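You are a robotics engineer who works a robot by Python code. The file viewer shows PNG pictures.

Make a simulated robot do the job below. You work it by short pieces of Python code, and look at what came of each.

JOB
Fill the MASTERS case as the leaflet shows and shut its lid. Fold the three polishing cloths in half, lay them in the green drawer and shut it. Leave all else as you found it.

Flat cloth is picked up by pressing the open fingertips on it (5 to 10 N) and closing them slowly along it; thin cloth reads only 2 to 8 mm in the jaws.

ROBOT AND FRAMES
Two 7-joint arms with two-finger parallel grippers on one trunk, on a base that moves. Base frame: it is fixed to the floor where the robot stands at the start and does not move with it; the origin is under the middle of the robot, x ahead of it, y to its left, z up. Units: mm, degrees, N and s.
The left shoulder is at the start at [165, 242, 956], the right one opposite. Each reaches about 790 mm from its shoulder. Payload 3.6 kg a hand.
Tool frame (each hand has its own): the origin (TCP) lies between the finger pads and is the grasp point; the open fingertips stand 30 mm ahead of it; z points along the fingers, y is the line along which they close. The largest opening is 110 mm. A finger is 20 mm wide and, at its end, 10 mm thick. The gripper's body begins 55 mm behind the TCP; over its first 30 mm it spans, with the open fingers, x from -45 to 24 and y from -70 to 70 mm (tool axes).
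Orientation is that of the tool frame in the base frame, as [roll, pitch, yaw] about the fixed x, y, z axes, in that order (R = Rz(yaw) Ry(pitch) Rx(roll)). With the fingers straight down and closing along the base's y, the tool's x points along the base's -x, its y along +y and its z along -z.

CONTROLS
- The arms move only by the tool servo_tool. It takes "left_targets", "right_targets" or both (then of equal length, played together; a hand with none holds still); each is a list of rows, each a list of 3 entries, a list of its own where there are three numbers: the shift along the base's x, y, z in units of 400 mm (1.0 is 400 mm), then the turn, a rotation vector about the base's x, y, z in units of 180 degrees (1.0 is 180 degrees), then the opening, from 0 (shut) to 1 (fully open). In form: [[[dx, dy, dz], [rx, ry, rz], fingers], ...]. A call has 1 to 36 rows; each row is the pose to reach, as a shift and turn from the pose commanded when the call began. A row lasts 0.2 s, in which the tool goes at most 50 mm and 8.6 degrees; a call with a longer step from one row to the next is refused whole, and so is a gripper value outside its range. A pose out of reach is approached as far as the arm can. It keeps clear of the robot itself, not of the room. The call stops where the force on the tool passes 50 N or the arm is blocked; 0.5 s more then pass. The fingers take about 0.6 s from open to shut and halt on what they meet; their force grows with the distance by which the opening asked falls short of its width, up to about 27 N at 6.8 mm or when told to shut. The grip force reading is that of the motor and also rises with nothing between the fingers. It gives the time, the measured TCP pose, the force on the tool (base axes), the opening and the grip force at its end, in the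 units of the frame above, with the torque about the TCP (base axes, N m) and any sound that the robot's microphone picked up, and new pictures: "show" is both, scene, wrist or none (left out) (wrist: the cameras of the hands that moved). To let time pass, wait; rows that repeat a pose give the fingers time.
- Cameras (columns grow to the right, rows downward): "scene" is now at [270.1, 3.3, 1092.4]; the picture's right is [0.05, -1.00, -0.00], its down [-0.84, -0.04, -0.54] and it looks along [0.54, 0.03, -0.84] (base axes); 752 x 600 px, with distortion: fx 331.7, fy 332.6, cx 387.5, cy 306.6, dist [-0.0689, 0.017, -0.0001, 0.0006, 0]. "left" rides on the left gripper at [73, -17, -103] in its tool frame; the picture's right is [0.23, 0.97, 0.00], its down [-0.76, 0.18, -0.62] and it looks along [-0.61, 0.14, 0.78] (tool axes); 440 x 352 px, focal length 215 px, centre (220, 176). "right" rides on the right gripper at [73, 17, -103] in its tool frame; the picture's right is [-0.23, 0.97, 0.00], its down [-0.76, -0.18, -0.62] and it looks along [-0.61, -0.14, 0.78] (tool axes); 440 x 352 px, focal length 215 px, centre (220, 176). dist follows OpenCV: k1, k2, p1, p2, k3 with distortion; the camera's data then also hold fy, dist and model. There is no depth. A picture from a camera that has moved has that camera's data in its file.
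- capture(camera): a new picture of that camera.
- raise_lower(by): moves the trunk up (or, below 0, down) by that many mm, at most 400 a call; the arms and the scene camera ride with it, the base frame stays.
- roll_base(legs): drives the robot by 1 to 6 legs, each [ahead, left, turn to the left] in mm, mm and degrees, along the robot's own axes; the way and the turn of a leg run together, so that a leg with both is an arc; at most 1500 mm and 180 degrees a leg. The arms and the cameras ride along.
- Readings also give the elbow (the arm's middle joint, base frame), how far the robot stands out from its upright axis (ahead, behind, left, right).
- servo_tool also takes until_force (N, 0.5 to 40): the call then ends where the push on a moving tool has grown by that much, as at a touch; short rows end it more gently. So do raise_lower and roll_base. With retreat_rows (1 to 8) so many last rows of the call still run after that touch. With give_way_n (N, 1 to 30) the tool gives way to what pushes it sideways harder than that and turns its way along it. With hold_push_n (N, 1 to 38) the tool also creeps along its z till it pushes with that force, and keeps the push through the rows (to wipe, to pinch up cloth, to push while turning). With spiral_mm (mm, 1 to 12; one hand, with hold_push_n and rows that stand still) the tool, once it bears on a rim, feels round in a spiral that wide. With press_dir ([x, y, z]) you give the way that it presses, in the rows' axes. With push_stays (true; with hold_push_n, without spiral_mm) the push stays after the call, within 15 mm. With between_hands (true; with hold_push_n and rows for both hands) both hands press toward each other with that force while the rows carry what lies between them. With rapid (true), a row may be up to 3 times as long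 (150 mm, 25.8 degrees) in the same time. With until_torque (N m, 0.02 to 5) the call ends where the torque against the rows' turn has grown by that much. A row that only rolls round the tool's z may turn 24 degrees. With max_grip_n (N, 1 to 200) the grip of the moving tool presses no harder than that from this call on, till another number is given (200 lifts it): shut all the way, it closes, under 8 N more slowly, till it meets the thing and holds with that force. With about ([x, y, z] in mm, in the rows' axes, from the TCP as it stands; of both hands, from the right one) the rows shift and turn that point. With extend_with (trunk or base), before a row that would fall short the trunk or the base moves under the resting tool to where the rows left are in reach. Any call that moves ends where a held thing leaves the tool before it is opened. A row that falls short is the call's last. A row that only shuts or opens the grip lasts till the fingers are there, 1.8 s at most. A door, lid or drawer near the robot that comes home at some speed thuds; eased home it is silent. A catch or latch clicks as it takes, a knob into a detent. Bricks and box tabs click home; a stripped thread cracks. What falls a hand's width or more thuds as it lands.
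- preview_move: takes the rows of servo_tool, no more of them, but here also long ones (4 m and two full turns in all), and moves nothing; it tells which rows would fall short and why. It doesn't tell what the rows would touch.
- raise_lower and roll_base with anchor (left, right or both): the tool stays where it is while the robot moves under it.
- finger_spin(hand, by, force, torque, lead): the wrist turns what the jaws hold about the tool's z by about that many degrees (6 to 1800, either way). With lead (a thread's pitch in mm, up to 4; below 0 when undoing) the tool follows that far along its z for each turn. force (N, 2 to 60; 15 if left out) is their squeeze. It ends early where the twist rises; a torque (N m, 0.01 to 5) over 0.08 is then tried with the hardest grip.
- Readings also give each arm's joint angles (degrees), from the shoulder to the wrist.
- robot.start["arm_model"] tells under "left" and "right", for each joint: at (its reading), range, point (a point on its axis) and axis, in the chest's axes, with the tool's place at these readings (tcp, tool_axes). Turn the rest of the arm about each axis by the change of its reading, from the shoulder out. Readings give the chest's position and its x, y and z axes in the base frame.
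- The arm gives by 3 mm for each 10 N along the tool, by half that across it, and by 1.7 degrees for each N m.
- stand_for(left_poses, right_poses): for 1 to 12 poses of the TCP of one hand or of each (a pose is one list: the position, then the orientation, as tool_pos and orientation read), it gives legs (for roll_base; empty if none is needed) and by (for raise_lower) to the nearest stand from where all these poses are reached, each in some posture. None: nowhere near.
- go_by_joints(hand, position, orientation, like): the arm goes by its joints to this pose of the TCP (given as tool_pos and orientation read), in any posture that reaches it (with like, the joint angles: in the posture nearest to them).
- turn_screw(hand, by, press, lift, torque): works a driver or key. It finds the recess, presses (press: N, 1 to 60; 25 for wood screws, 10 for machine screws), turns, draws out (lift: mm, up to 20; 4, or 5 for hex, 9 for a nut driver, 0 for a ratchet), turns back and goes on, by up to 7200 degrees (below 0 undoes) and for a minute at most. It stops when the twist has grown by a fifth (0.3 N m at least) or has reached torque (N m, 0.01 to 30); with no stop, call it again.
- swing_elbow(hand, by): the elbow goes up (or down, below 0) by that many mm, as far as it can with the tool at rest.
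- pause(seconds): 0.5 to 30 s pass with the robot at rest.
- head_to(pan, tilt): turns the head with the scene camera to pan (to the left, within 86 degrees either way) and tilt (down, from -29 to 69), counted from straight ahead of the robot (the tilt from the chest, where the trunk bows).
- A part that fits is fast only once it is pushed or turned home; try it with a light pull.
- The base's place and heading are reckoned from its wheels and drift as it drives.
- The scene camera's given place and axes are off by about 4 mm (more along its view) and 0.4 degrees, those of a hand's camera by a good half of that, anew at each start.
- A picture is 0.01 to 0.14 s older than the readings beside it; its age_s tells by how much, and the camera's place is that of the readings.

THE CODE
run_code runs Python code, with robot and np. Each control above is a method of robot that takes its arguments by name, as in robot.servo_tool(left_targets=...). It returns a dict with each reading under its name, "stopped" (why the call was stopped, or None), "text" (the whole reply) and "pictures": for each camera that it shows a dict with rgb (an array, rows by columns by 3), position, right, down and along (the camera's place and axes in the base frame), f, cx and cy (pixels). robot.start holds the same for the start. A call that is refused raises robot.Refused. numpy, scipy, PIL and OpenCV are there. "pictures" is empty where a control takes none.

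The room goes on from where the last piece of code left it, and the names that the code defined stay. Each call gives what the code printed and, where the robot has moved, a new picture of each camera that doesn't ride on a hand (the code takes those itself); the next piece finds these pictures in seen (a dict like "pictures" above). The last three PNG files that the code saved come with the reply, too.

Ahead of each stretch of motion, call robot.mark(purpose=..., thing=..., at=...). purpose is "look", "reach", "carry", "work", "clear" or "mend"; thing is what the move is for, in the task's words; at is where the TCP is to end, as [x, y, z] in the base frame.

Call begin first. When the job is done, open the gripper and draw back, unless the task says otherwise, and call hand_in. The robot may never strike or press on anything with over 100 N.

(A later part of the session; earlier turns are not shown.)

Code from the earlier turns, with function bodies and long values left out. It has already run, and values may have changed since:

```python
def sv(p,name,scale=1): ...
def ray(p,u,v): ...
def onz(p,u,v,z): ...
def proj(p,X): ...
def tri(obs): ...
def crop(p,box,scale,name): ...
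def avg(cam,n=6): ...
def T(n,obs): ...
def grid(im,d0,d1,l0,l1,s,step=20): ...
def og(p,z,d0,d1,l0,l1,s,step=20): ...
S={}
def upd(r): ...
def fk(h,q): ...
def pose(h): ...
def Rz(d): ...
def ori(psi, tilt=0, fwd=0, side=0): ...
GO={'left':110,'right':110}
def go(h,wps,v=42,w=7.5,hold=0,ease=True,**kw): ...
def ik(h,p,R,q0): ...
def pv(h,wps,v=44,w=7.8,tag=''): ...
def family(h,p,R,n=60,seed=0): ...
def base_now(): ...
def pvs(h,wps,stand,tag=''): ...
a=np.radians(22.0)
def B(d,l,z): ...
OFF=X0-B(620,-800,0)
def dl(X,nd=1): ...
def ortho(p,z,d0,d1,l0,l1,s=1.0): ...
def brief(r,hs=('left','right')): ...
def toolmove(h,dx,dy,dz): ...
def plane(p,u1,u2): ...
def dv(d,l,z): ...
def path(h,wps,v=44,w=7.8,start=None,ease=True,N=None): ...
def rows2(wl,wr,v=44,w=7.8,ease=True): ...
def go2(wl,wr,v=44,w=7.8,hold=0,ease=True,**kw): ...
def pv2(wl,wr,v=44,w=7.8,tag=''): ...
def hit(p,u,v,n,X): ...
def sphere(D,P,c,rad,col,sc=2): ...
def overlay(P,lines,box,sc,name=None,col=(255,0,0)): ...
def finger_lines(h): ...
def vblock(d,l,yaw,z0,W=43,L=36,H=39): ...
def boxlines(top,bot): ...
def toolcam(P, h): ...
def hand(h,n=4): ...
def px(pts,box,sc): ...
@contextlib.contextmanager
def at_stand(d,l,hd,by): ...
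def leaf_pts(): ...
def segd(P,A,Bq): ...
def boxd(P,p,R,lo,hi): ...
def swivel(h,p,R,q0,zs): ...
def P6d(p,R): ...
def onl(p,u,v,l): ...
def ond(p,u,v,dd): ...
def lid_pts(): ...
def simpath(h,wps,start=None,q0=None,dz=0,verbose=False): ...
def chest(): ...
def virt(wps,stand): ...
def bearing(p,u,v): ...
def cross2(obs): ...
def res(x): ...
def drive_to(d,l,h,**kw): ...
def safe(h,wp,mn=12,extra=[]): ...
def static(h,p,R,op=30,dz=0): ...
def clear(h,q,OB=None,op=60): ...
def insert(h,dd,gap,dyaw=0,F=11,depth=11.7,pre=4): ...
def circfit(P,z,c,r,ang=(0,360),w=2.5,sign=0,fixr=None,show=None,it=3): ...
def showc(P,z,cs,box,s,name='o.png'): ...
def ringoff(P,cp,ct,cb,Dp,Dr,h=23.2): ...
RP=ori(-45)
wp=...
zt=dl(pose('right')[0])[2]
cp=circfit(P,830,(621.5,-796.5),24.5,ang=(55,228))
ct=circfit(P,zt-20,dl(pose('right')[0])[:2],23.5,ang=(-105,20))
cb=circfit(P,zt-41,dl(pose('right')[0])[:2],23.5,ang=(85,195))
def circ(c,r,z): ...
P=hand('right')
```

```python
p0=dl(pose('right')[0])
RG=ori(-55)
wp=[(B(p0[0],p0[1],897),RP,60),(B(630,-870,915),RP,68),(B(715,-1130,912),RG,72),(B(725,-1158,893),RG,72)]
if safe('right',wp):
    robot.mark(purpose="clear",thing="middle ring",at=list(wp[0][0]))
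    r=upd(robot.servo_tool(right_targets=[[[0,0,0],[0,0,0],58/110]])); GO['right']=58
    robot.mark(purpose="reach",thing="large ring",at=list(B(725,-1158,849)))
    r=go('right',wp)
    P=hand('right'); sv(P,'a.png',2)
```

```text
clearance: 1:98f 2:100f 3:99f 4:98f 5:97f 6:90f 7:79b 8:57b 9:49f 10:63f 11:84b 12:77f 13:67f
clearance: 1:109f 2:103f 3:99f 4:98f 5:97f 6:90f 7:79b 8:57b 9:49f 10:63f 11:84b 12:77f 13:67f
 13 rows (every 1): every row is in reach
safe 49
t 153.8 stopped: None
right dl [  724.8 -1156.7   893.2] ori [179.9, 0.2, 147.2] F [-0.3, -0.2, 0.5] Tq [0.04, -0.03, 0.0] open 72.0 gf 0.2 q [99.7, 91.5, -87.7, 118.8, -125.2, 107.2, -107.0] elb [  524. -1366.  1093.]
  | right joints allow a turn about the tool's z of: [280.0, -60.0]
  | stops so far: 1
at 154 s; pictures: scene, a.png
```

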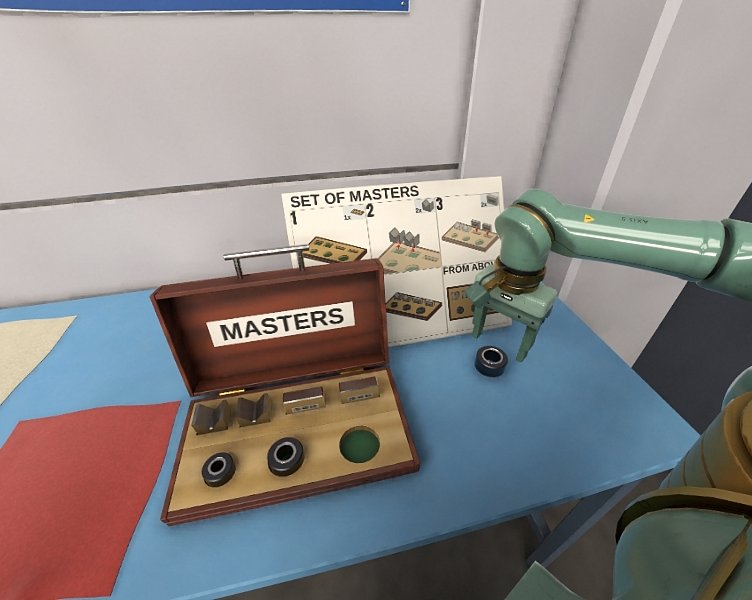

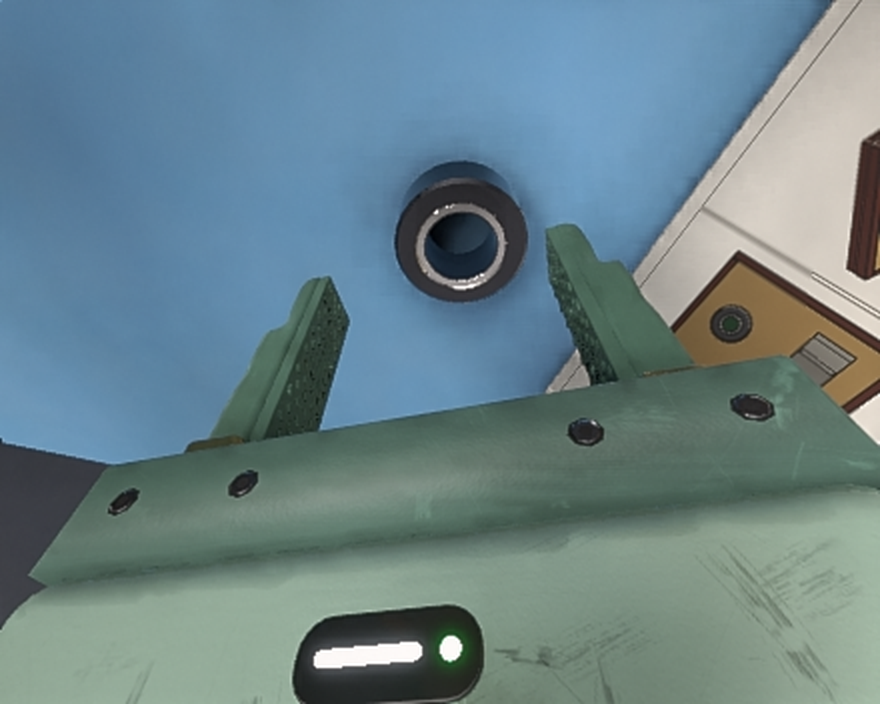

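```python
c0=dl(onz(P,231,120,830))[:2]; print(c0)
ct=circfit(P,830,c0,29,ang=(-130,30),w=3.5)
c1=dl(onz(P,231,120,830))[:2]
cb=circfit(P,807,ct[0],29,ang=(100,200),w=3.5)
im=overlay(P,[circ(ct[0],ct[1],830),circ(cb[0],cb[1],807)],(180,65,285,170),8,'o.png')
Ps=avg('scene'); 
crop(Ps,(465,335,520,390),12,'b.png')
```

```text
[  732.9 -1154. ]
circle [  733.7  -1156.68] dia 55.03 inliers 67/90
circle [  732.95 -1156.16] dia 53.08 inliers 78/90
at 154 s; pictures: o.png, b.png
```

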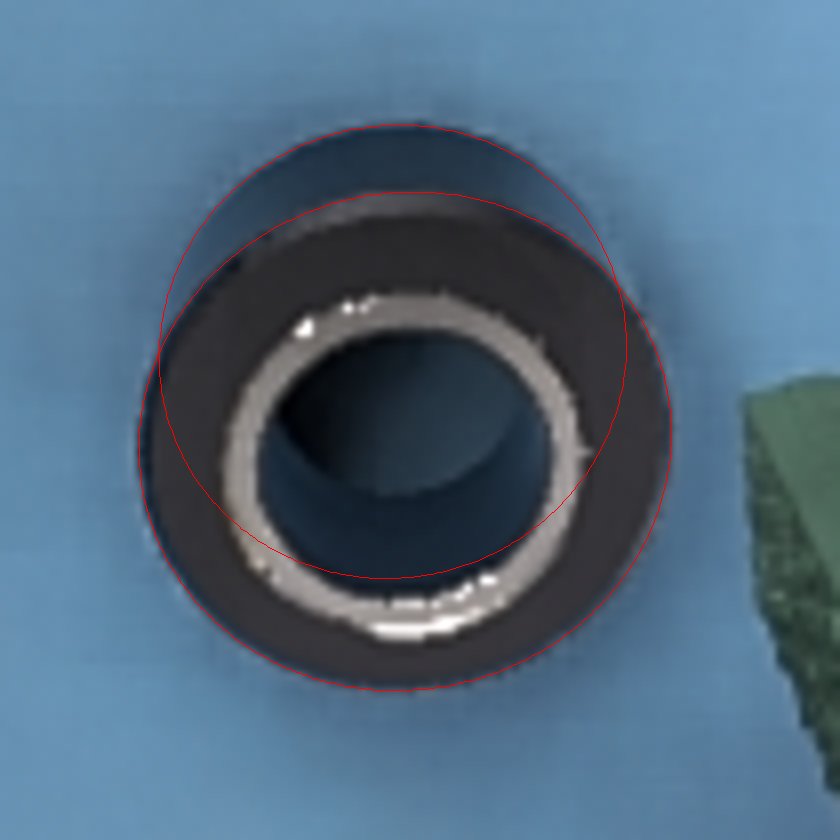

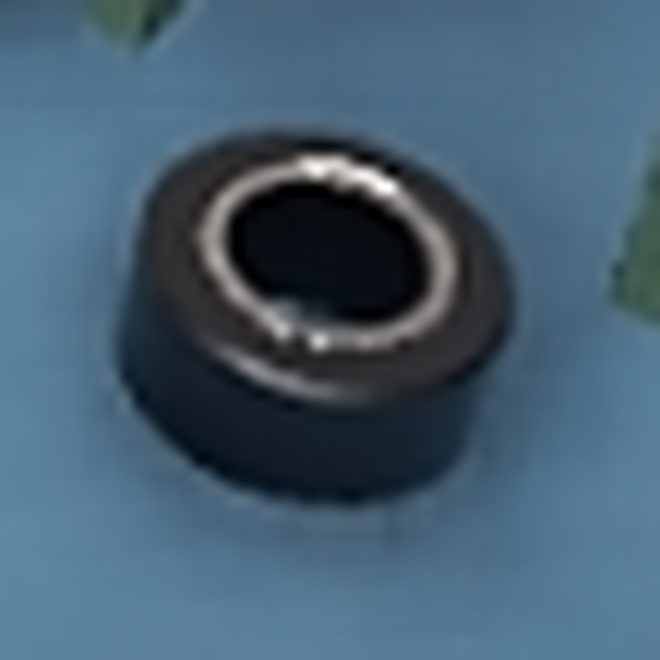

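```python
pG=B(733.5,-1156.7,848.5)
robot.mark(purpose="reach",thing="large ring",at=list(pG))
r=go('right',[(B(733.5,-1156.7,872),RG,72),(pG,RG,70)],v=28)
if r['stopped'] is None and abs(S['right_wrist_force'][2])<4:
    r=upd(robot.servo_tool(right_targets=[[[0,0,0],[0,0,0],0.0]])); GO['right']=0
    print(r['stopped'],S['right_opening'],S['right_gripper_force'],S['right_wrist_force'])
P=hand('right'); sv(P,'a.png',2)
wp=[(B(728,-1152,890),RG,0),(B(690,-1100,915),ori(-53),0),(B(635,-950,915),ori(-47),0),(B(624,-904,903),RP,0),(B(623.5,-897.5,888),RP,0)]
print(safe('right',wp))
```

```text
t 155.0 stopped: None
right dl [  733.3 -1156.2   848.7] ori [-179.9, 0.3, 146.8] F [0.0, 0.0, 0.6] Tq [0.02, 0.01, 0.0] open 69.0 gf 0.0 q [94.6, 89.4, -91.0, 115.9, -124.4, 97.2, -102.5] elb [  534. -1360.  1087.]
  | right joints allow a turn about the tool's z of: [270.0, -70.0]
  | stops so far: 1
None 55.7 26.9 [0.6, 0.9, 0.1]
clearance: 1:76f 2:105f 3:91b 4:80b 5:67b 6:72b 7:93b 8:104b 9:106b
clearance: 1:76f 2:105f 3:91b 4:80b 5:67b 6:72b 7:93b 8:104b 9:106b
 9 rows (every 1): every row is in reach
safe 67
True
at 156 s; pictures: scene, a.png
```

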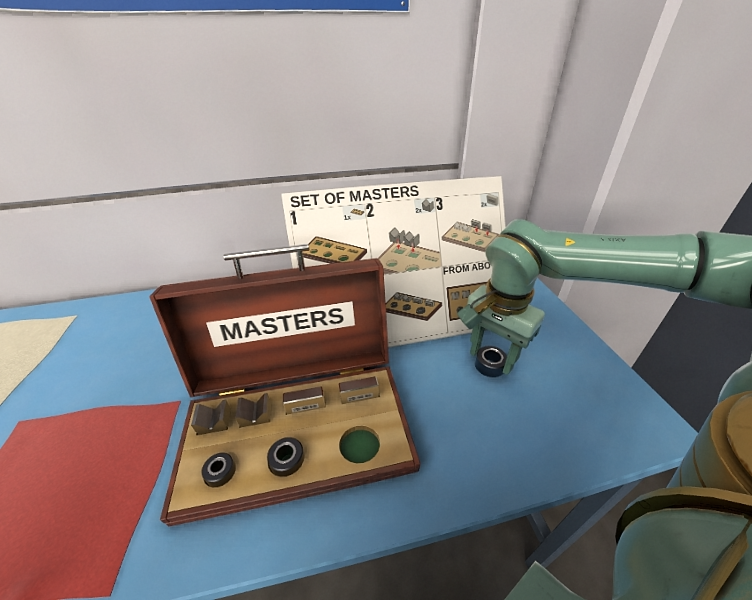

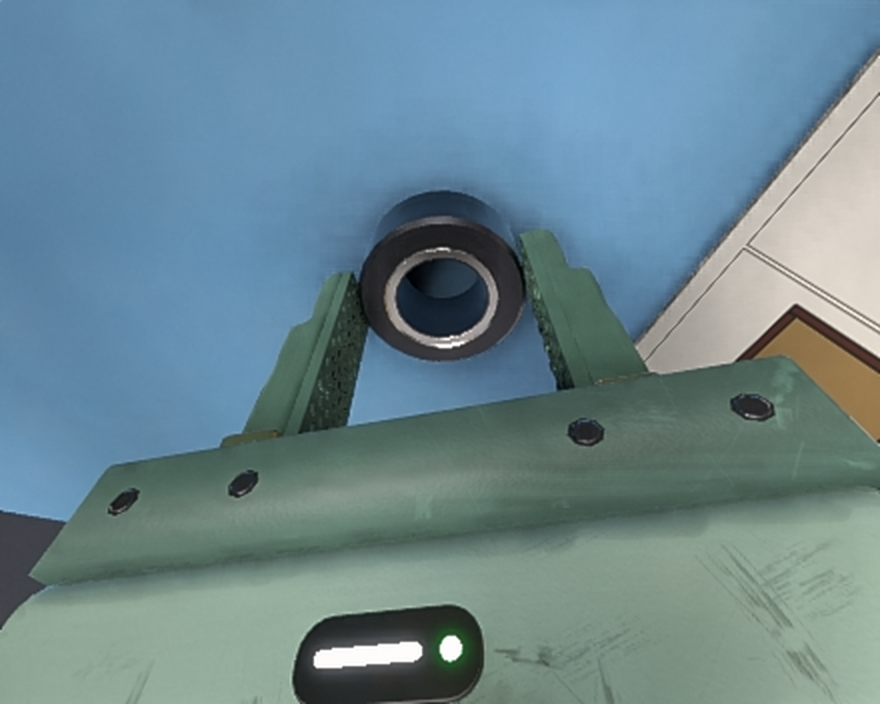

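```python
robot.mark(purpose="carry",thing="large ring",at=list(B(623.5,-897.5,861)))
r=go('right',wp)
P=hand('right'); sv(P,'a.png',2)
tp=dl(pose('right')[0]); zt=tp[2]
cp=circfit(P,830,(623.5,-897.5),28.5,ang=(60,222))
ct=circfit(P,zt-20,tp[:2],28,ang=(-105,20))
cb=circfit(P,zt-41,tp[:2],28,ang=(85,195))
ringoff(P,cp,ct,cb,57.5,55.6)
im=overlay(P,[circ(cp[0],cp[1],830),circ(ct[0],ct[1],zt-20),circ(cb[0],cb[1],zt-41)],(165,70,280,195),7,'o.png')
```

```text
t 159.1 stopped: None
right dl [ 624.2 -898.4  887. ] ori [-180.0, -0.2, 157.1] F [0.1, 0.4, -3.2] Tq [-0.04, 0.04, 0.01] open 55.7 gf 26.8 q [98.4, 47.6, -86.7, 128.1, -129.7, 111.6, -66.1] elb [  673. -1185.  1071.]
  | right joints allow a turn about the tool's z of: [260.0, -120.0]
  | stops so far: 1
circle [ 622.57 -897.12] dia 56.32 inliers 82/90
circle [ 624.7  -898.62] dia 56.41 inliers 68/90
circle [ 624.81 -898.87] dia 55.82 inliers 85/90
pocket [ 623.36 -898.4 ] 826.6 top [ 624.13 -897.72] 832.3 bottom [ 624.66 -898.63] 830.6 tcp [ 624.2 -898.4  887. ]
at 159 s; pictures: scene, a.png, o.png
```

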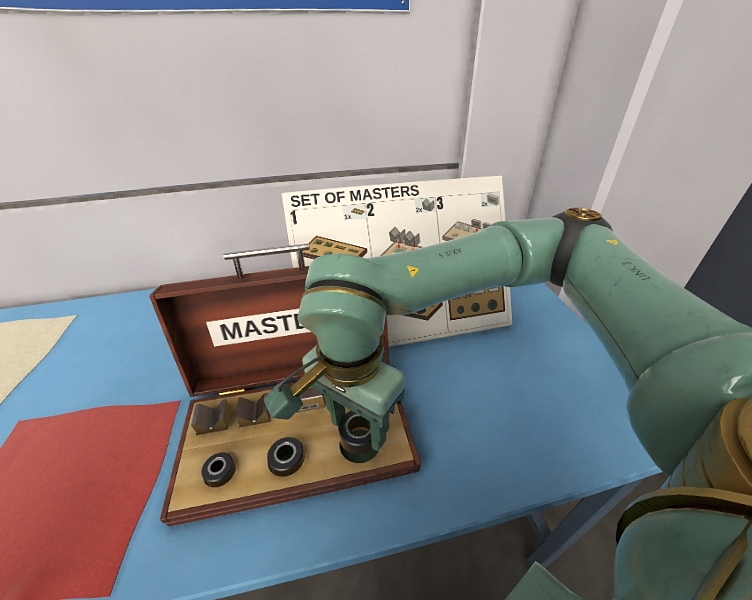

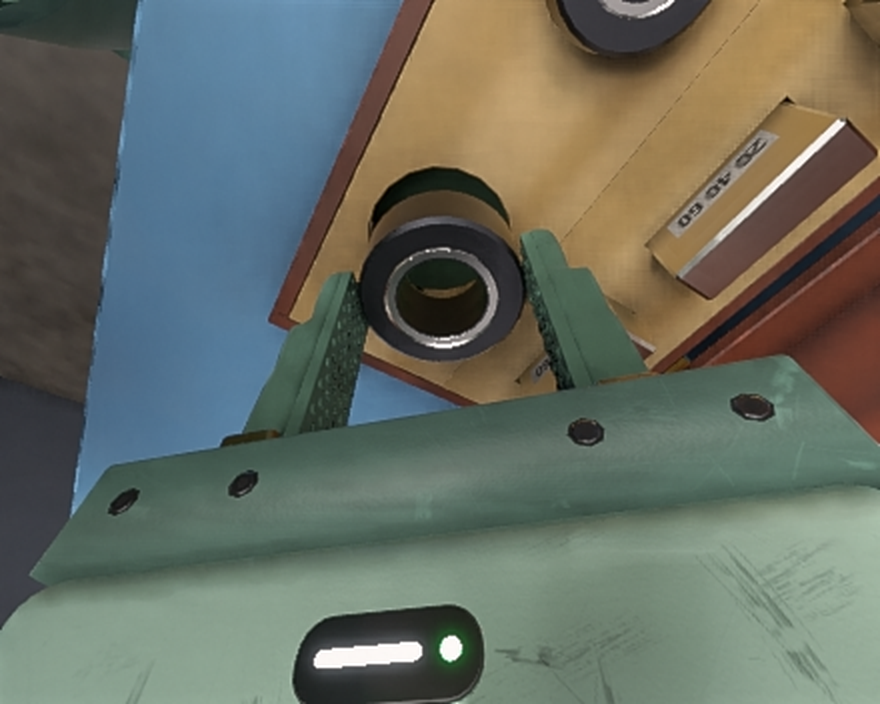

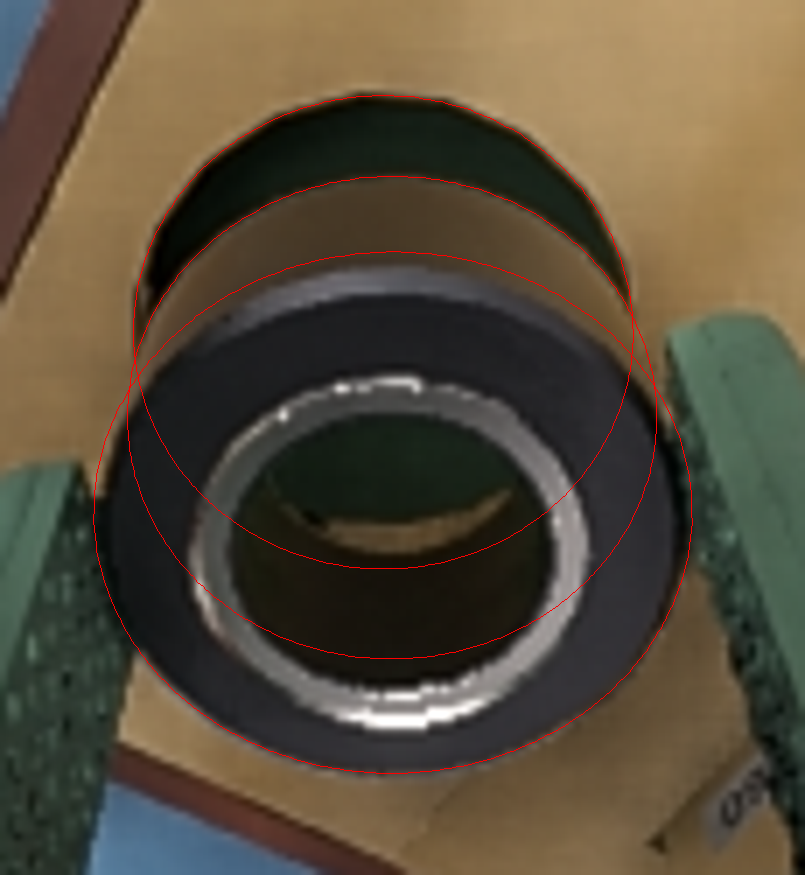

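```python
r=insert('right',(-1.3,0.8),15)
print(S['right_wrist_force'], dl(pose('right')[0]))
P=hand('right'); sv(P,'a.png',2)
```

```text
t 161.8 stopped: stopped in row 10 (right hand): the force on the tool changed by as much as was asked; the commanded pose now lies on the row's line, as far along as the tool got
right dl [ 622.9 -897.6  860.2] ori [179.9, -0.2, 157.2] F [-1.0, 2.3, -0.6] Tq [0.0, 0.02, 0.0] open 55.7 gf 27.0 q [95.1, 47.4, -88.7, 127.8, -132.7, 108.5, -64.6] elb [  671. -1184.  1057.]
  | right joints allow a turn about the tool's z of: [260.0, -120.0]
  | stops so far: 1
  | stopped in row 10 (right hand): the force on the tool changed by as much as was asked; the commanded pose now lies on the row's line, as far along as the tool got
sunk 26.8 rim at 15.0 floor at 26.7
[-1.0, 2.3, -0.6] [ 622.9 -897.6  860.2]
at 162 s; pictures: scene, a.png
```

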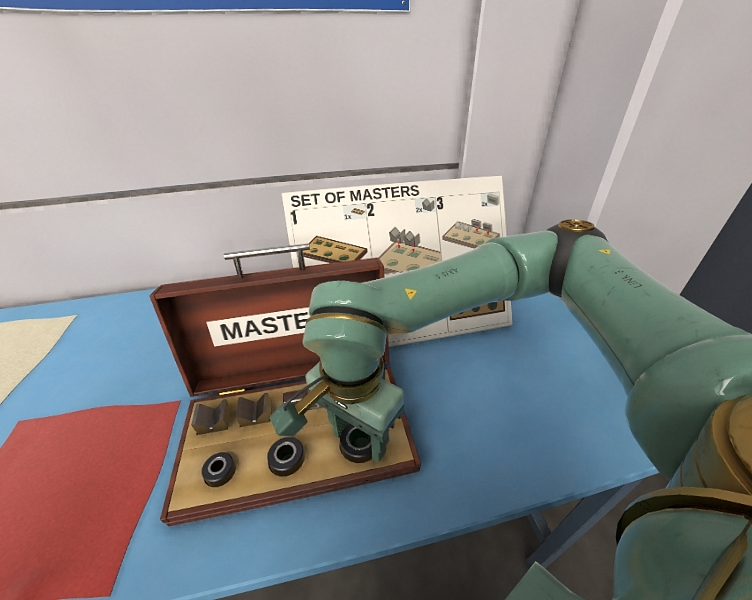

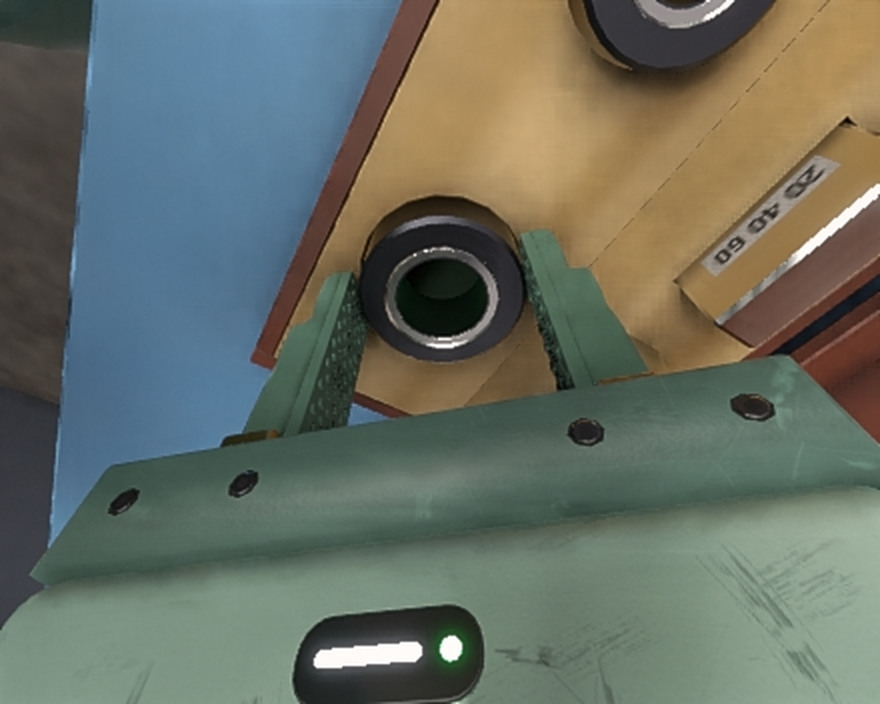

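```python
print([ (j['range']) for j in robot.start['arm_model']['right']['joints']] if 'joints' in robot.start['arm_model']['right'] else robot.start['arm_model']['right'])
Hd,Hz=756,832
def barpos(ang,r=214):  # ang: angle of the bar from the horizontal toward the robot
    a=np.radians(ang); return np.array([Hd-r*np.cos(a),Hz+r*np.sin(a)])
def lidpose(ang,f,l=-810,back=12,psi=-90):
    R=ori(psi,0,f); b=barpos(ang)
    return (B(b[0],l,b[1])-R[:,2]*back,R)
p0=dl(pose('right')[0])
for f0,f1 in [(25,55),(35,55),(45,45),(30,70),(45,70)]:
    wp=[(B(p0[0],p0[1],905),RP,66),(B(650,-850,1040),ori(-70,0,f0*0.6),40),lidpose(106,f0,back=60)+(36,),lidpose(106,f0)+(36,)]
    print(f0,f1); 
    for a in np.linspace(106,4.5,8)[1:]:
        wp.append(lidpose(a,f0+(f1-f0)*(106-a)/101.5)+(14,))
    pv('right',wp)
```

```text
{'at': [120.95, 66.88, -64.63, 138.57, -116.14, 138.17, -156.28], 'range': [[-66.0, 170.0], [-23.0, 147.0], [-147.0, 147.0], [2.0, 144.0], [-164.0, 164.0], [-164.0, 164.0], [-172.0, 172.0]], 'point': [[19.2, -173.6, 0.1], [19.2, -241.6, 0.1], [50.7, -327.7, 19.0], [138.5, -518.2, 86.4], [162.5, -443.0, 142.2], [176.8, -262.0, 215.5], [199.4, -261.8, 165.4]], 'axis': [[0.0, -1.0, 0.0001], [0.5149, -0.0001, -0.8573], [0.3365, -0.9197, 0.2022], [-0.8031, -0.1682, 0.5717], [0.0731, 0.9243, 0.3746], [-0.1167, 0.7928, -0.5982], [0.4105, 0.0033, -0.9118]], 'slides': [False, False, False, False, False, False, False], 'tcp': [254.8, -261.4, 42.3], 'tool_axes': [[-0.9118, -0.0046, -0.4106], [-0.0055, 1.0, 0.0011], [0.4105, 0.0033, -0.9118]]}
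Traceback (most recent call last):
  File "code108", line 10, in <module>
    wp=[(B(p0[0],p0[1],905),RP,66),(B(650,-850,1040),ori(-70,0,f0*0.6),40),lidpose(106,f0,back=60)+(36,),lidpose(106,f0)+(36,)]
                                                                           ~~~~~~~^^^^^^^^^^^^^^^^
  File "code108", line 7, in lidpose
    return (B(b[0],l,b[1])-R[:,2]*back,R)
                           ~^^^^^
TypeError: Single rotation is not subscriptable.
at 162 s; pictures: none, as the robot has not moved
```

```python
def lidpose(ang,f,l=-810,back=12,psi=-90):
    R=ori(psi,0,f); b=barpos(ang)
    return (B(b[0],l,b[1])-R.as_matrix()[:,2]*back,R)
M=ori(-90,0,30).as_matrix(); print([dl(M[:,i]).round(2) for i in range(3)], (Rz(-22).as_matrix()@M).round(2) if hasattr(Rz(0),'as_matrix') else '')
for f0,f1 in [(25,55),(35,55),(45,45),(30,70),(45,70)]:
    wp=[(B(p0[0],p0[1],905),RP,66),(B(650,-850,1040),ori(-70,0,f0*0.6),40),lidpose(106,f0,back=60)+(36,),lidpose(106,f0)+(36,)]
    print(f0,f1); 
    for a in np.linspace(106,4.5,8)[1:]:
        wp.append(lidpose(a,f0+(f1-f0)*(106-a)/101.5)+(14,))
    pv('right',wp)
```

```text
[array([21.2, 17. , -0. ]), array([22. , 16. ,  0.5]), array([21.7, 16. , -0.9])] [[-0.    0.87  0.5 ]
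 [ 1.    0.    0.  ]
 [-0.    0.5  -0.87]]
25 55
Traceback (most recent call last):
  File "code109", line 10, in <module>
    pv('right',wp)
    ~~^^^^^^^^^^^^
  File "code16", line 24, in pv
    r=robot.preview_move(**{h+'_targets':rr}); print(tag,len(rows),'rows (every %d):'%k,r['text'][:260]); return r
Refused: -4.530518881956416 is not a number from -3.75 to 3.75
at 162 s; pictures: none, as the robot has not moved
```

```python
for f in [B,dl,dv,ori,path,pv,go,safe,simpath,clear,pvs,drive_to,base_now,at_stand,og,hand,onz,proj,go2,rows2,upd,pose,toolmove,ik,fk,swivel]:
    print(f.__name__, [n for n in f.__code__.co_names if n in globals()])
print(a)
```

```text
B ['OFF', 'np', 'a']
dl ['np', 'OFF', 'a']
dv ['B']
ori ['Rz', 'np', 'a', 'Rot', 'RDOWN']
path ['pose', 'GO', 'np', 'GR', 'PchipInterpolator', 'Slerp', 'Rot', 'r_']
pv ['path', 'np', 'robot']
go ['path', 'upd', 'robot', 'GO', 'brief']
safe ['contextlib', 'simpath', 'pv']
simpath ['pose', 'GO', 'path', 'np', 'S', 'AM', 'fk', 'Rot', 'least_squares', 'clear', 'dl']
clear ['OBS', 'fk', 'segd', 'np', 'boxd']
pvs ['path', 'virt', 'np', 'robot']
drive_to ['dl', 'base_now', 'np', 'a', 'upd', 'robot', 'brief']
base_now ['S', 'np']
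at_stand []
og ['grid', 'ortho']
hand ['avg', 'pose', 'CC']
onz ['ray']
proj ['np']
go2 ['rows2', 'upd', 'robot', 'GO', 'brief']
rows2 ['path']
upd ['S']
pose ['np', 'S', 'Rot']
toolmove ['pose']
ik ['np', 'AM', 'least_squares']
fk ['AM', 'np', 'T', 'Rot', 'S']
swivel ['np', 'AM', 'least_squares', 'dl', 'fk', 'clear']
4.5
at 162 s; pictures: none, as the robot has not moved
```

```python
a=np.radians(22.0)
print(dl(pose('right')[0]), OFF, (ori(-45).inv()*pose('right')[1]).magnitude()*57.3)
def lidtest(f0,f1):
    wp=[(B(p0[0],p0[1],905),RP,66),(B(650,-850,1040),ori(-70,0,f0*0.6),40),lidpose(106,f0,back=60)+(36,),lidpose(106,f0)+(36,)]
    for an in np.linspace(106,4.5,8)[1:]:
        wp.append(lidpose(an,f0+(f1-f0)*(106-an)/101.5)+(14,))
    return wp
p0=dl(pose('right')[0])
for f0,f1 in [(25,55),(35,55),(45,45),(30,70),(45,70)]:
    print(f0,f1); pv('right',lidtest(f0,f1))
```

```text
[ 622.9 -897.6  860.2] [-13.63660222 -22.71817928   0.        ] 0.2999056104027717
25 55
 22 rows (every 1): right hand would fall short: row 20, 21, 22 (row 20: the arm would meet the robot's body; short by 31.0 mm and 2.0 degrees; the last pose is in reach with the trunk moved by 100.0 mm; with extend_with the robot looks for a place from which the rows are in reac
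35 55
 22 rows (every 1): right hand would fall short: row 20, 21, 22 (row 20: the arm would meet the robot's body; short by 40.0 mm and 2.0 degrees; the last pose is in reach with the trunk moved by 100.0 mm; with extend_with the robot looks for a place from which the rows are in reac
45 45
 23 rows (every 1): right hand would fall short: row 21, 22, 23 (row 21: the arm would meet the robot's body; short by 20.0 mm and 0.0 degrees; the last pose is in reach with the trunk moved by 100.0 mm; with extend_with the robot looks for a place from which the rows are in reac
30 70
 22 rows (every 1): right hand would fall short: row 19, 20, 21, 22 (row 19: the arm would meet the robot's body; short by 22.0 mm and 2.0 degrees; the last pose is in reach with the trunk moved by 100.0 mm; with extend_with the robot looks for a place from which the rows are in 
45 70
 23 rows (every 1): right hand would fall short: row 20, 21, 22, 23 (row 20: the arm would meet the robot's body; short by 35.0 mm and 2.0 degrees; the last pose is in reach with the trunk moved by 100.0 mm; with extend_with the robot looks for a place from which the rows are in
at 162 s; pictures: scene
```

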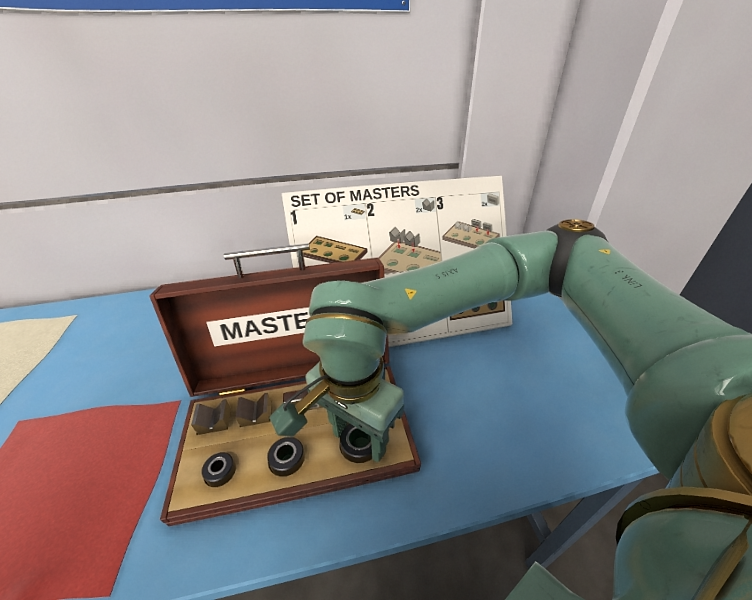

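```python
def lidpose(ang,f,l=-810,back=12,psi=-90,t=0):
    R=ori(psi,t,f); b=barpos(ang)
    return (B(b[0],l,b[1])-R.as_matrix()[:,2]*back,R)
def lidtest(f0,f1,t0=0,t1=0):
    wp=[(B(p0[0],p0[1],905),RP,66),(B(650,-850,1040),ori(-70,t0*0.6,f0*0.6),40),lidpose(106,f0,back=60,t=t0)+(36,),lidpose(106,f0,t=t0)+(36,)]
    for an in np.linspace(106,4.5,8)[1:]:
        k=(106-an)/101.5
        wp.append(lidpose(an,f0+(f1-f0)*k,t=t0+(t1-t0)*k)+(14,))
    return wp
for c in [(25,25,0,0),(25,35,0,0),(25,15,0,0),(25,45,-20,-20),(25,45,20,20),(25,35,20,20),(25,35,-20,-20)]:
    print(c,end=' '); pv('right',lidtest(*c))
```

```text
(25, 25, 0, 0)  22 rows (every 1): every row is in reach
(25, 35, 0, 0)  22 rows (every 1): right hand would fall short: row 22 (row 22: the arm would meet the robot's body; short by 20.0 mm and 1.0 degrees; the last pose is in reach with the trunk moved by 50.0 mm; with extend_with the robot looks for a place from which the rows are in reach)
(25, 15, 0, 0)  22 rows (every 1): every row is in reach
(25, 45, -20, -20)  22 rows (every 1): right hand would fall short: row 19, 20, 21, 22 (row 19: joint 4 at its end (1 is at the shoulder); short by 38.0 mm and 2.0 degrees; the last pose is in reach with the trunk moved by 100.0 mm; with extend_with the robot looks for a place from which the rows a
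(25, 45, 20, 20)  23 rows (every 1): every row is in reach
(25, 35, 20, 20)  23 rows (every 1): every row is in reach
(25, 35, -20, -20)  22 rows (every 1): right hand would fall short: row 19, 20, 21, 22 (row 19: joint 4 at its end (1 is at the shoulder); short by 17.0 mm and 1.0 degrees; the last pose is in reach with the trunk moved by 100.0 mm; with extend_with the robot looks for a place from which the rows a
at 162 s; pictures: scene
```

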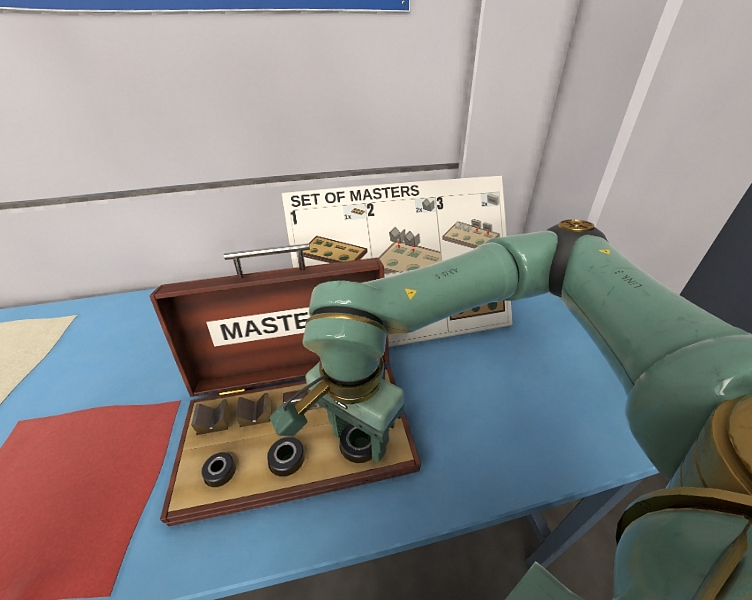

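```python
print((22,45,15,20),end=' '); pv('right',lidtest(22,45,15,20))
wp=[(B(p0[0],p0[1],905),RP,66),(B(655,-860,1030),ori(-68,8,12),50),(B(735,-822,1100),ori(-85,13,20),40),lidpose(106,22,back=68,t=15)+(36,)]
print(dl(wp[-1][0]))
ok=safe('right',wp)
if ok:
    robot.mark(purpose="clear",thing="large ring",at=list(wp[0][0]))
    r=upd(robot.servo_tool(right_targets=[[[0,0,0],[0,0,0],66/110]])); GO['right']=66
    robot.mark(purpose="reach",thing="lid of the MASTERS case",at=list(lidpose(106,22,t=15)[0]))
    r=go('right',wp)
    P=hand('right'); sv(P,'a.png',2)
    Ps=avg('scene'); crop(Ps,(140,230,440,530),3,'b.png')
```

```text
(22, 45, 15, 20)  23 rows (every 1): every row is in reach
[ 790.4 -792.4 1098.6]
clearance: 1:108f 2:102f 3:98f 4:98f 5:105b 6:101b 7:101f 8:85f 9:76f 10:65f 11:46f 12:32f 13:25f
clearance: 1:108f 2:102f 3:98f 4:98f 5:105b 6:101b 7:101f 8:85f 9:76f 10:65f 11:46f 12:32f 13:25f
 13 rows (every 1): every row is in reach
safe 25
t 165.8 stopped: None
right dl [ 791.  -792.1 1099.1] ori [157.5, 14.0, 106.2] F [0.6, -0.2, -0.7] Tq [0.02, 0.02, 0.01] open 37.0 gf 0.1 q [132.1, 14.2, -102.3, 70.4, -136.5, 133.4, -61.2] elb [  645. -1019.  1233.]
  | right joints allow a turn about the tool's z of: [240.0, -120.0]
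  | stops so far: 1
at 166 s; pictures: scene, a.png, b.png
```

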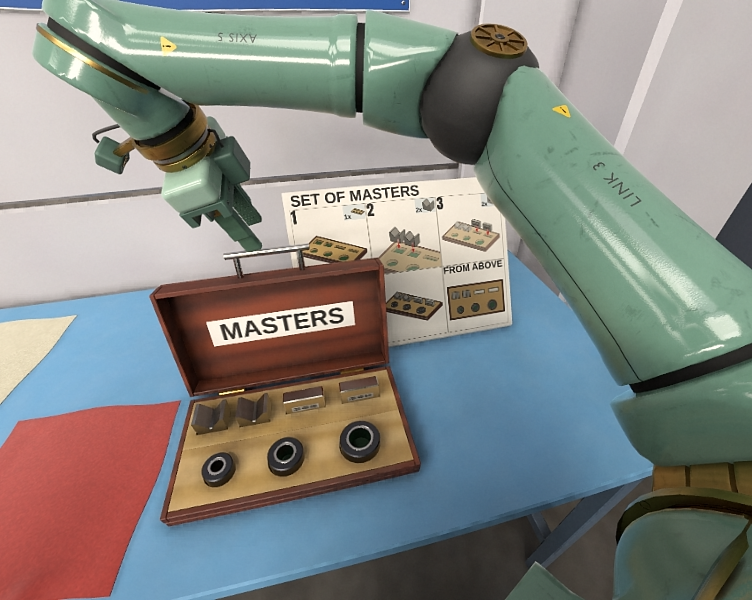

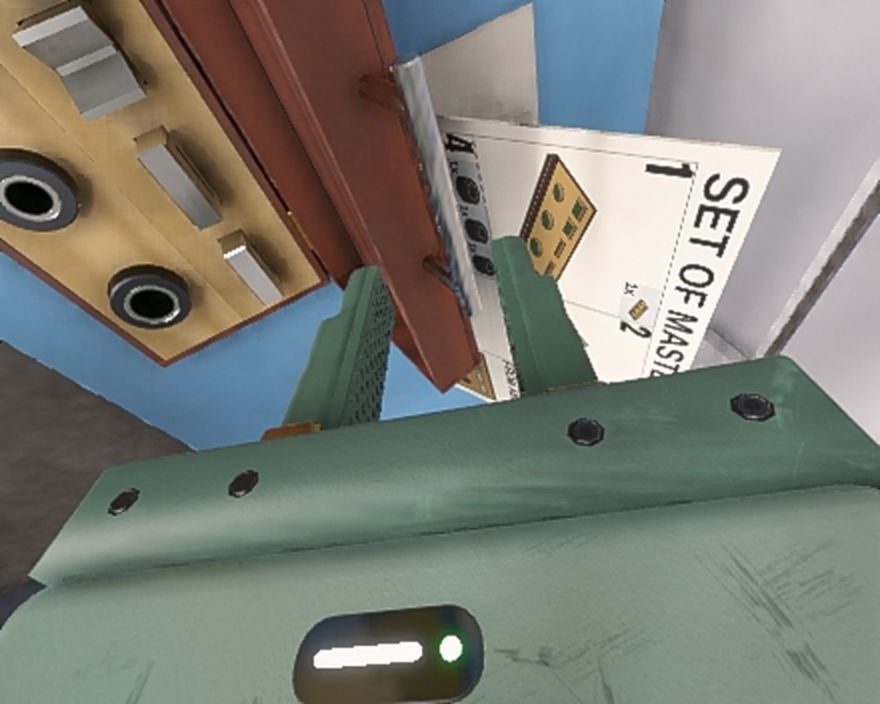

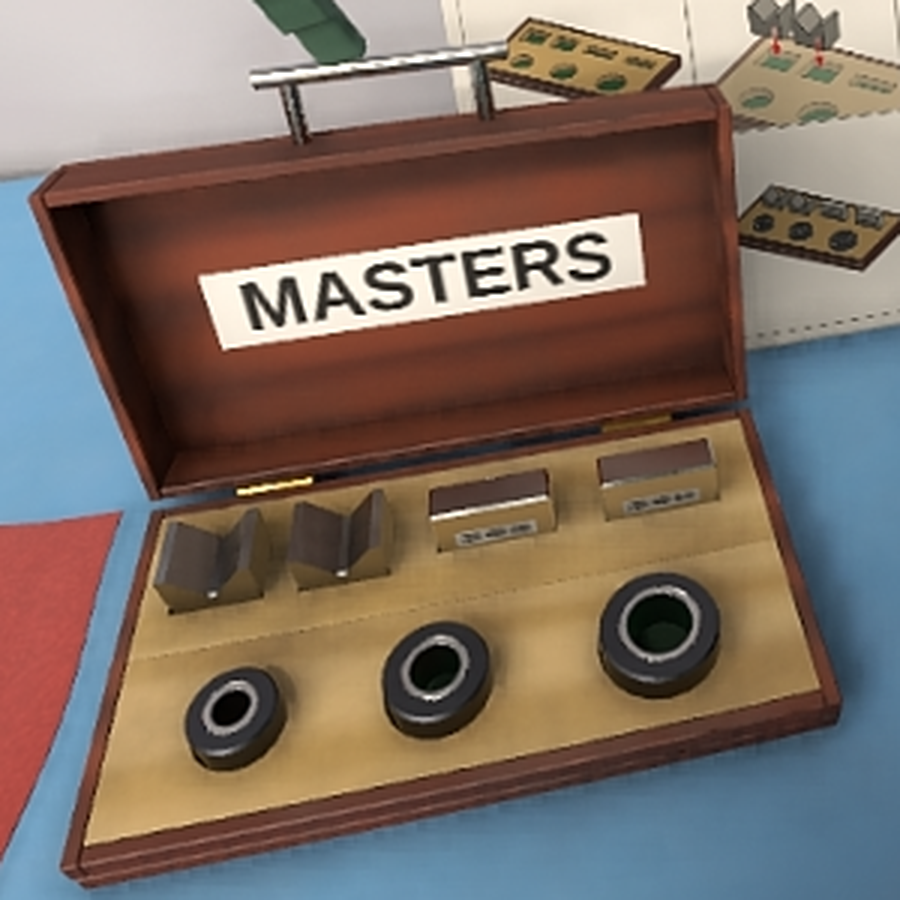

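```python
crop(P,(170,10,260,200),5,'a.png'); crop(Ps,(210,235,330,290),8,'b.png')
print(dl(tri([(P,203,31),(Ps,223.5,256.5)])[0]) if isinstance(tri([(P,203,31),(Ps,223.5,256.5)]),tuple) else dl(tri([(P,203,31),(Ps,223.5,256.5)])))
T('L',[(P,203,31),(Ps,223.5,256.5)]); T('R',[(P,236,157),(Ps,309.3,246.7)])
T('lid rim R corner',[(P,196,168),(Ps,140+722/3,230+95/3)])
T('lid back R corner',[(P,240,185),(Ps,140+712/3,230+86/3)])
T('case front R corner',[(P,82,182),(Ps,140+840/3,230+706/3)])
T('case back R corner',[(P,165,140),(Ps,140+752/3,230+410/3)])
```

```text
[ 822.6 -749.1 1028.9]
L [1029.7 -409.1 1028.9] [0.5, 0.5] [ 822.6 -749.1 1028.9]
R [1075.1 -523.1 1030.6] [1.2, 1.2] [ 822.  -871.8 1030.6]
lid rim R corner [1074.1 -611.8  983.9] [29.9, 29.9] [ 787.9 -953.7  983.9]
lid back R corner [1117.7 -616.9  996.7] [3.1, 3.1] [ 826.4 -974.7  996.7]
case front R corner [ 880.8 -713.6  820.7] [0.4, 0.4] [ 570.5 -975.6  820.7]
case back R corner [1049.3 -647.6  818. ] [1.8, 1.8] [ 751.5 -977.6  818. ]
at 166 s; pictures: a.png, b.png
```

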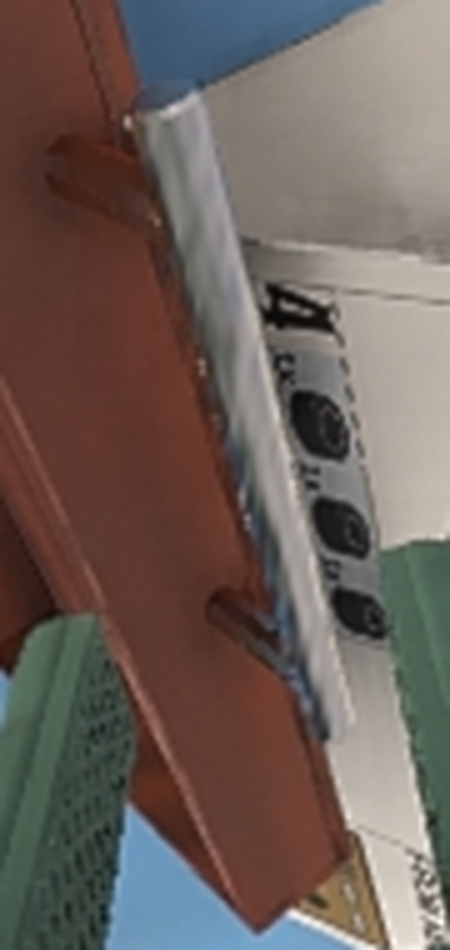

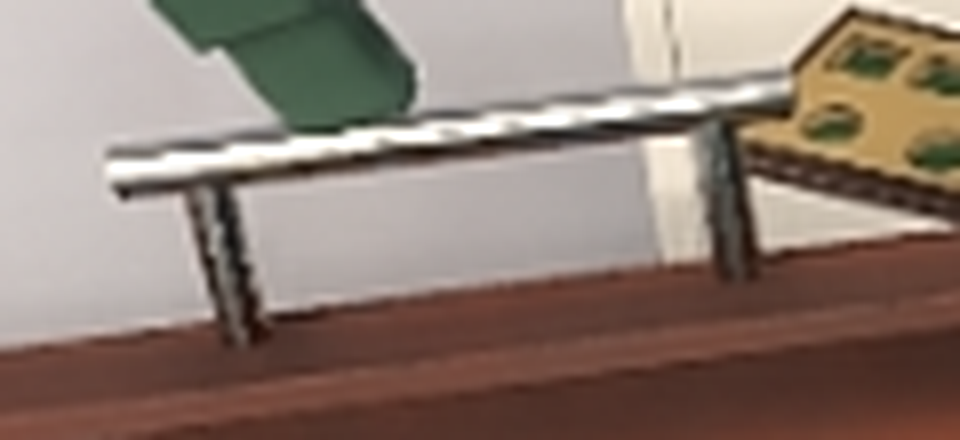

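```python
T('postL',[(P,182,42.4),(Ps,240.4,277.8)]); T('postR',[(P,213.6,130.6),(Ps,302.2,269.5)])
Hd,Hz=755.5,827
def barpos(ang):
    k=(108-ang)/102; r=214.5+4*np.clip(k,0,1); an=np.radians(ang); return np.array([Hd-r*np.cos(an),Hz+r*np.sin(an)])
print(barpos(108),barpos(6))
g=lidpose(107.6,22,back=13,t=15)
mid=lidpose(107.6,22,back=45,t=15)
robot.mark(purpose="reach",thing="lid of the MASTERS case",at=list(g[0]))
r=go('right',[mid+(36,),g+(36,)],v=25)
P=hand('right'); sv(P,'a.png',2)
Ps=avg('scene'); crop(Ps,(190,190,330,300),6,'b.png')
```

```text
postL [1027.9 -425.6  994.6] [1.7, 1.7] [ 814.8 -763.7  994.6]
postR [1063.  -510.5  996.3] [0.1, 0.1] [ 815.5 -855.6  996.3]
[ 821.78414529 1031.00162275] [538.19696586 849.83946922]
t 167.0 stopped: None
right dl [ 814.  -805.4 1044.7] ori [157.4, 13.5, 106.3] F [-1.3, 1.0, 5.2] Tq [0.03, 0.2, 0.01] open 36.9 gf 0.0 q [125.4, 18.4, -101.6, 74.2, -138.4, 126.8, -55.8] elb [  663. -1035.  1198.]
  | right joints allow a turn about the tool's z of: [240.0, -120.0]
  | stops so far: 1
at 167 s; pictures: scene, a.png, b.png
```

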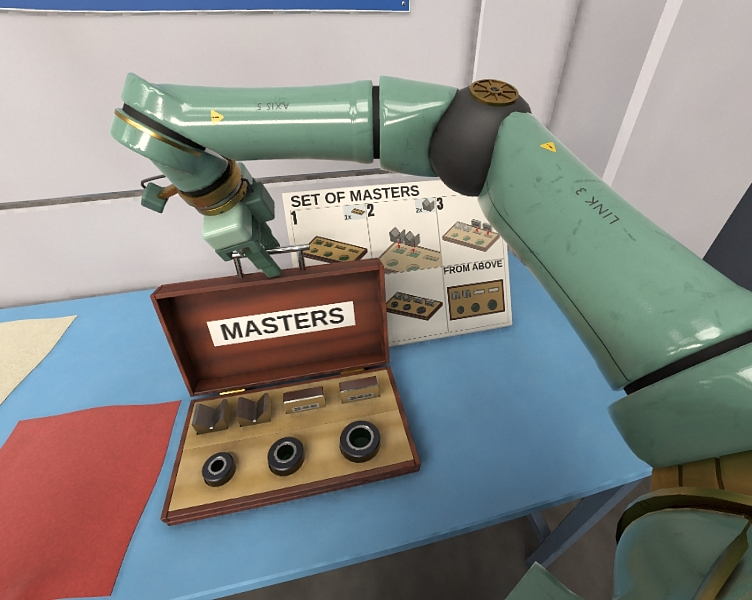

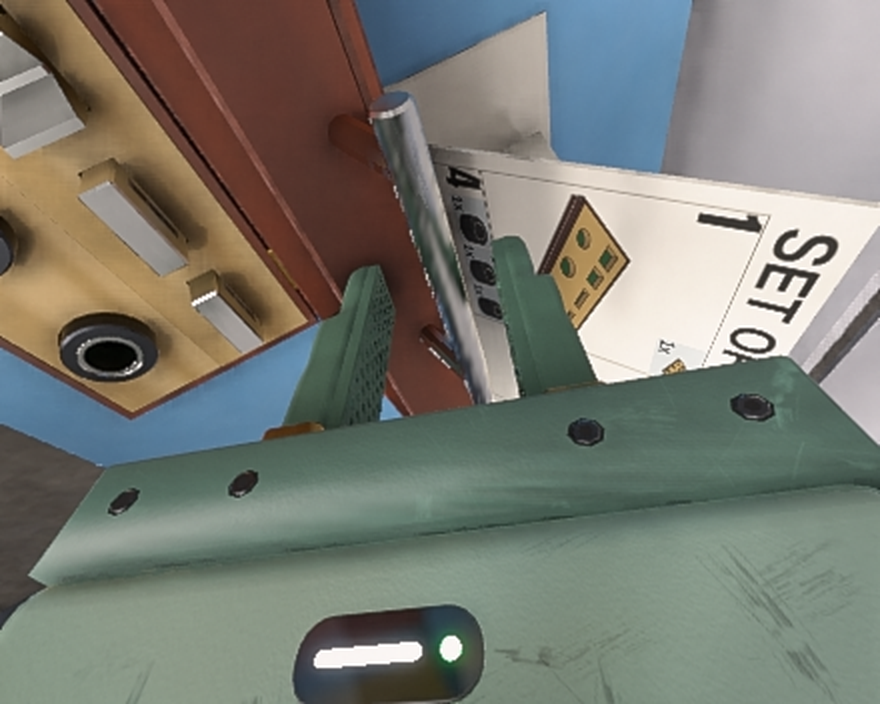

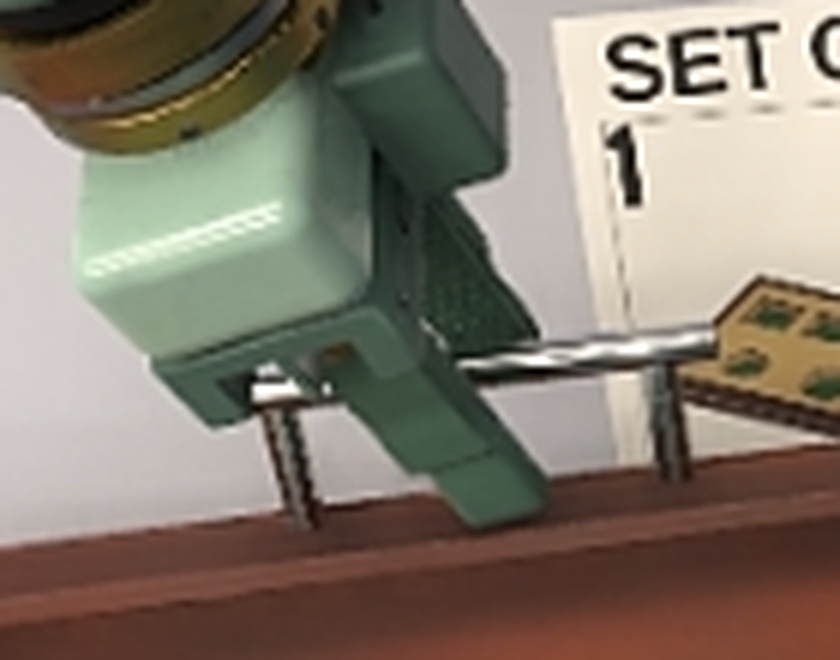

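```python
def intool(h,X):
    p,R=pose(h); return R.inv().apply(X-p)
for z in (1031,1036,1040):
    X1=onz(P,196,52.5,z); X2=onz(P,236,180,z)
    print(z,dl(X1),dl(X2), intool('right',X1).round(1), intool('right',X2).round(1), intool('right',onl(P,*proj(P,X1+(X2-X1)*(dl(X1)[1]+810)/(dl(X1)[1]-dl(X2)[1])),-810)).round(1))
# previous picture ray for the left end
print(S['right_wrist_force'])
```

```text
Traceback (most recent call last):
  File "code116", line 5, in <module>
    print(z,dl(X1),dl(X2), intool('right',X1).round(1), intool('right',X2).round(1), intool('right',onl(P,*proj(P,X1+(X2-X1)*(dl(X1)[1]+810)/(dl(X1)[1]-dl(X2)[1])),-810)).round(1))
                                                                                                    ~~~^^^^^^^^^^^^^^^^^^^^^^^^^^^^^^^^^^^^^^^^^^^^^^^^^^^^^^^^^^^^^^^^^^
TypeError: onl() missing 1 required positional argument: 'l'
at 167 s; pictures: none, as the robot has not moved
```

```python
for z in (1031,1036,1040):
    X1=onz(P,196,52.5,z); X2=onz(P,236,180,z)
    Xm=X1+(X2-X1)*(dl(X1)[1]+810)/(dl(X1)[1]-dl(X2)[1])
    print(z,dl(X1),dl(X2), dl(Xm), intool('right',Xm).round(1))
```

```text
1031 [ 822.9 -748.1 1031. ] [ 824.2 -845.5 1031. ] [ 823.7 -810.  1031. ] [-0.4  3.9 17. ]
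1036 [ 821.6 -746.1 1036. ] [ 822.9 -838.4 1036. ] [ 822.5 -810.  1036. ] [-1.6  4.6 12. ]
1040 [ 820.6 -744.4 1040. ] [ 821.8 -832.6 1040. ] [ 821.5 -810.  1040. ] [-2.7  5.2  8.1]
at 167 s; pictures: none, as the robot has not moved
```

```python
Hd,Hz=755.5,829
def barpos(ang):
    k=(108-ang)/102; r=217+1.5*np.clip(k,0,1); an=np.radians(ang); return np.array([Hd-r*np.cos(an),Hz+r*np.sin(an)])
def lp(an):
    k=np.clip((107.2-an)/101.5,0,1); return lidpose(an,22+23*k,back=13,t=15+5*k)
wp=[lp(an)+(14,) for an in np.linspace(104,12,12)]
GO['right']=14
pv('right',wp,v=32)
robot.mark(purpose="work",thing="lid of the MASTERS case",at=list(lp(5.5)[0]))
r=upd(robot.servo_tool(right_targets=[[[0,0,0],[0,0,0],14/110]]))
print(S['right_opening'],S['right_wrist_force'],S['right_gripper_force'])
if r['stopped'] is None:
    r=go('right',wp,v=32)
    P=hand('right'); sv(P,'a.png',2)
```

```text
13 rows (every 1): every row is in reach
14.2 [1.3, 0.3, 0.2] 0.7
t 170.7 stopped: None
right dl [ 532.3 -805.6  883.7] ori [134.8, 14.3, 98.2] F [0.1, 0.0, -3.0] Tq [-0.02, -0.12, 0.01] open 14.2 gf 0.5 q [120.5, -10.6, -114.9, 118.0, -138.7, 132.5, 18.8] elb [ 605. -892. 1165.]
  | right joints allow a turn about the tool's z of: [170.0, -200.0]
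  | stops so far: 1
at 171 s; pictures: scene, a.png
```

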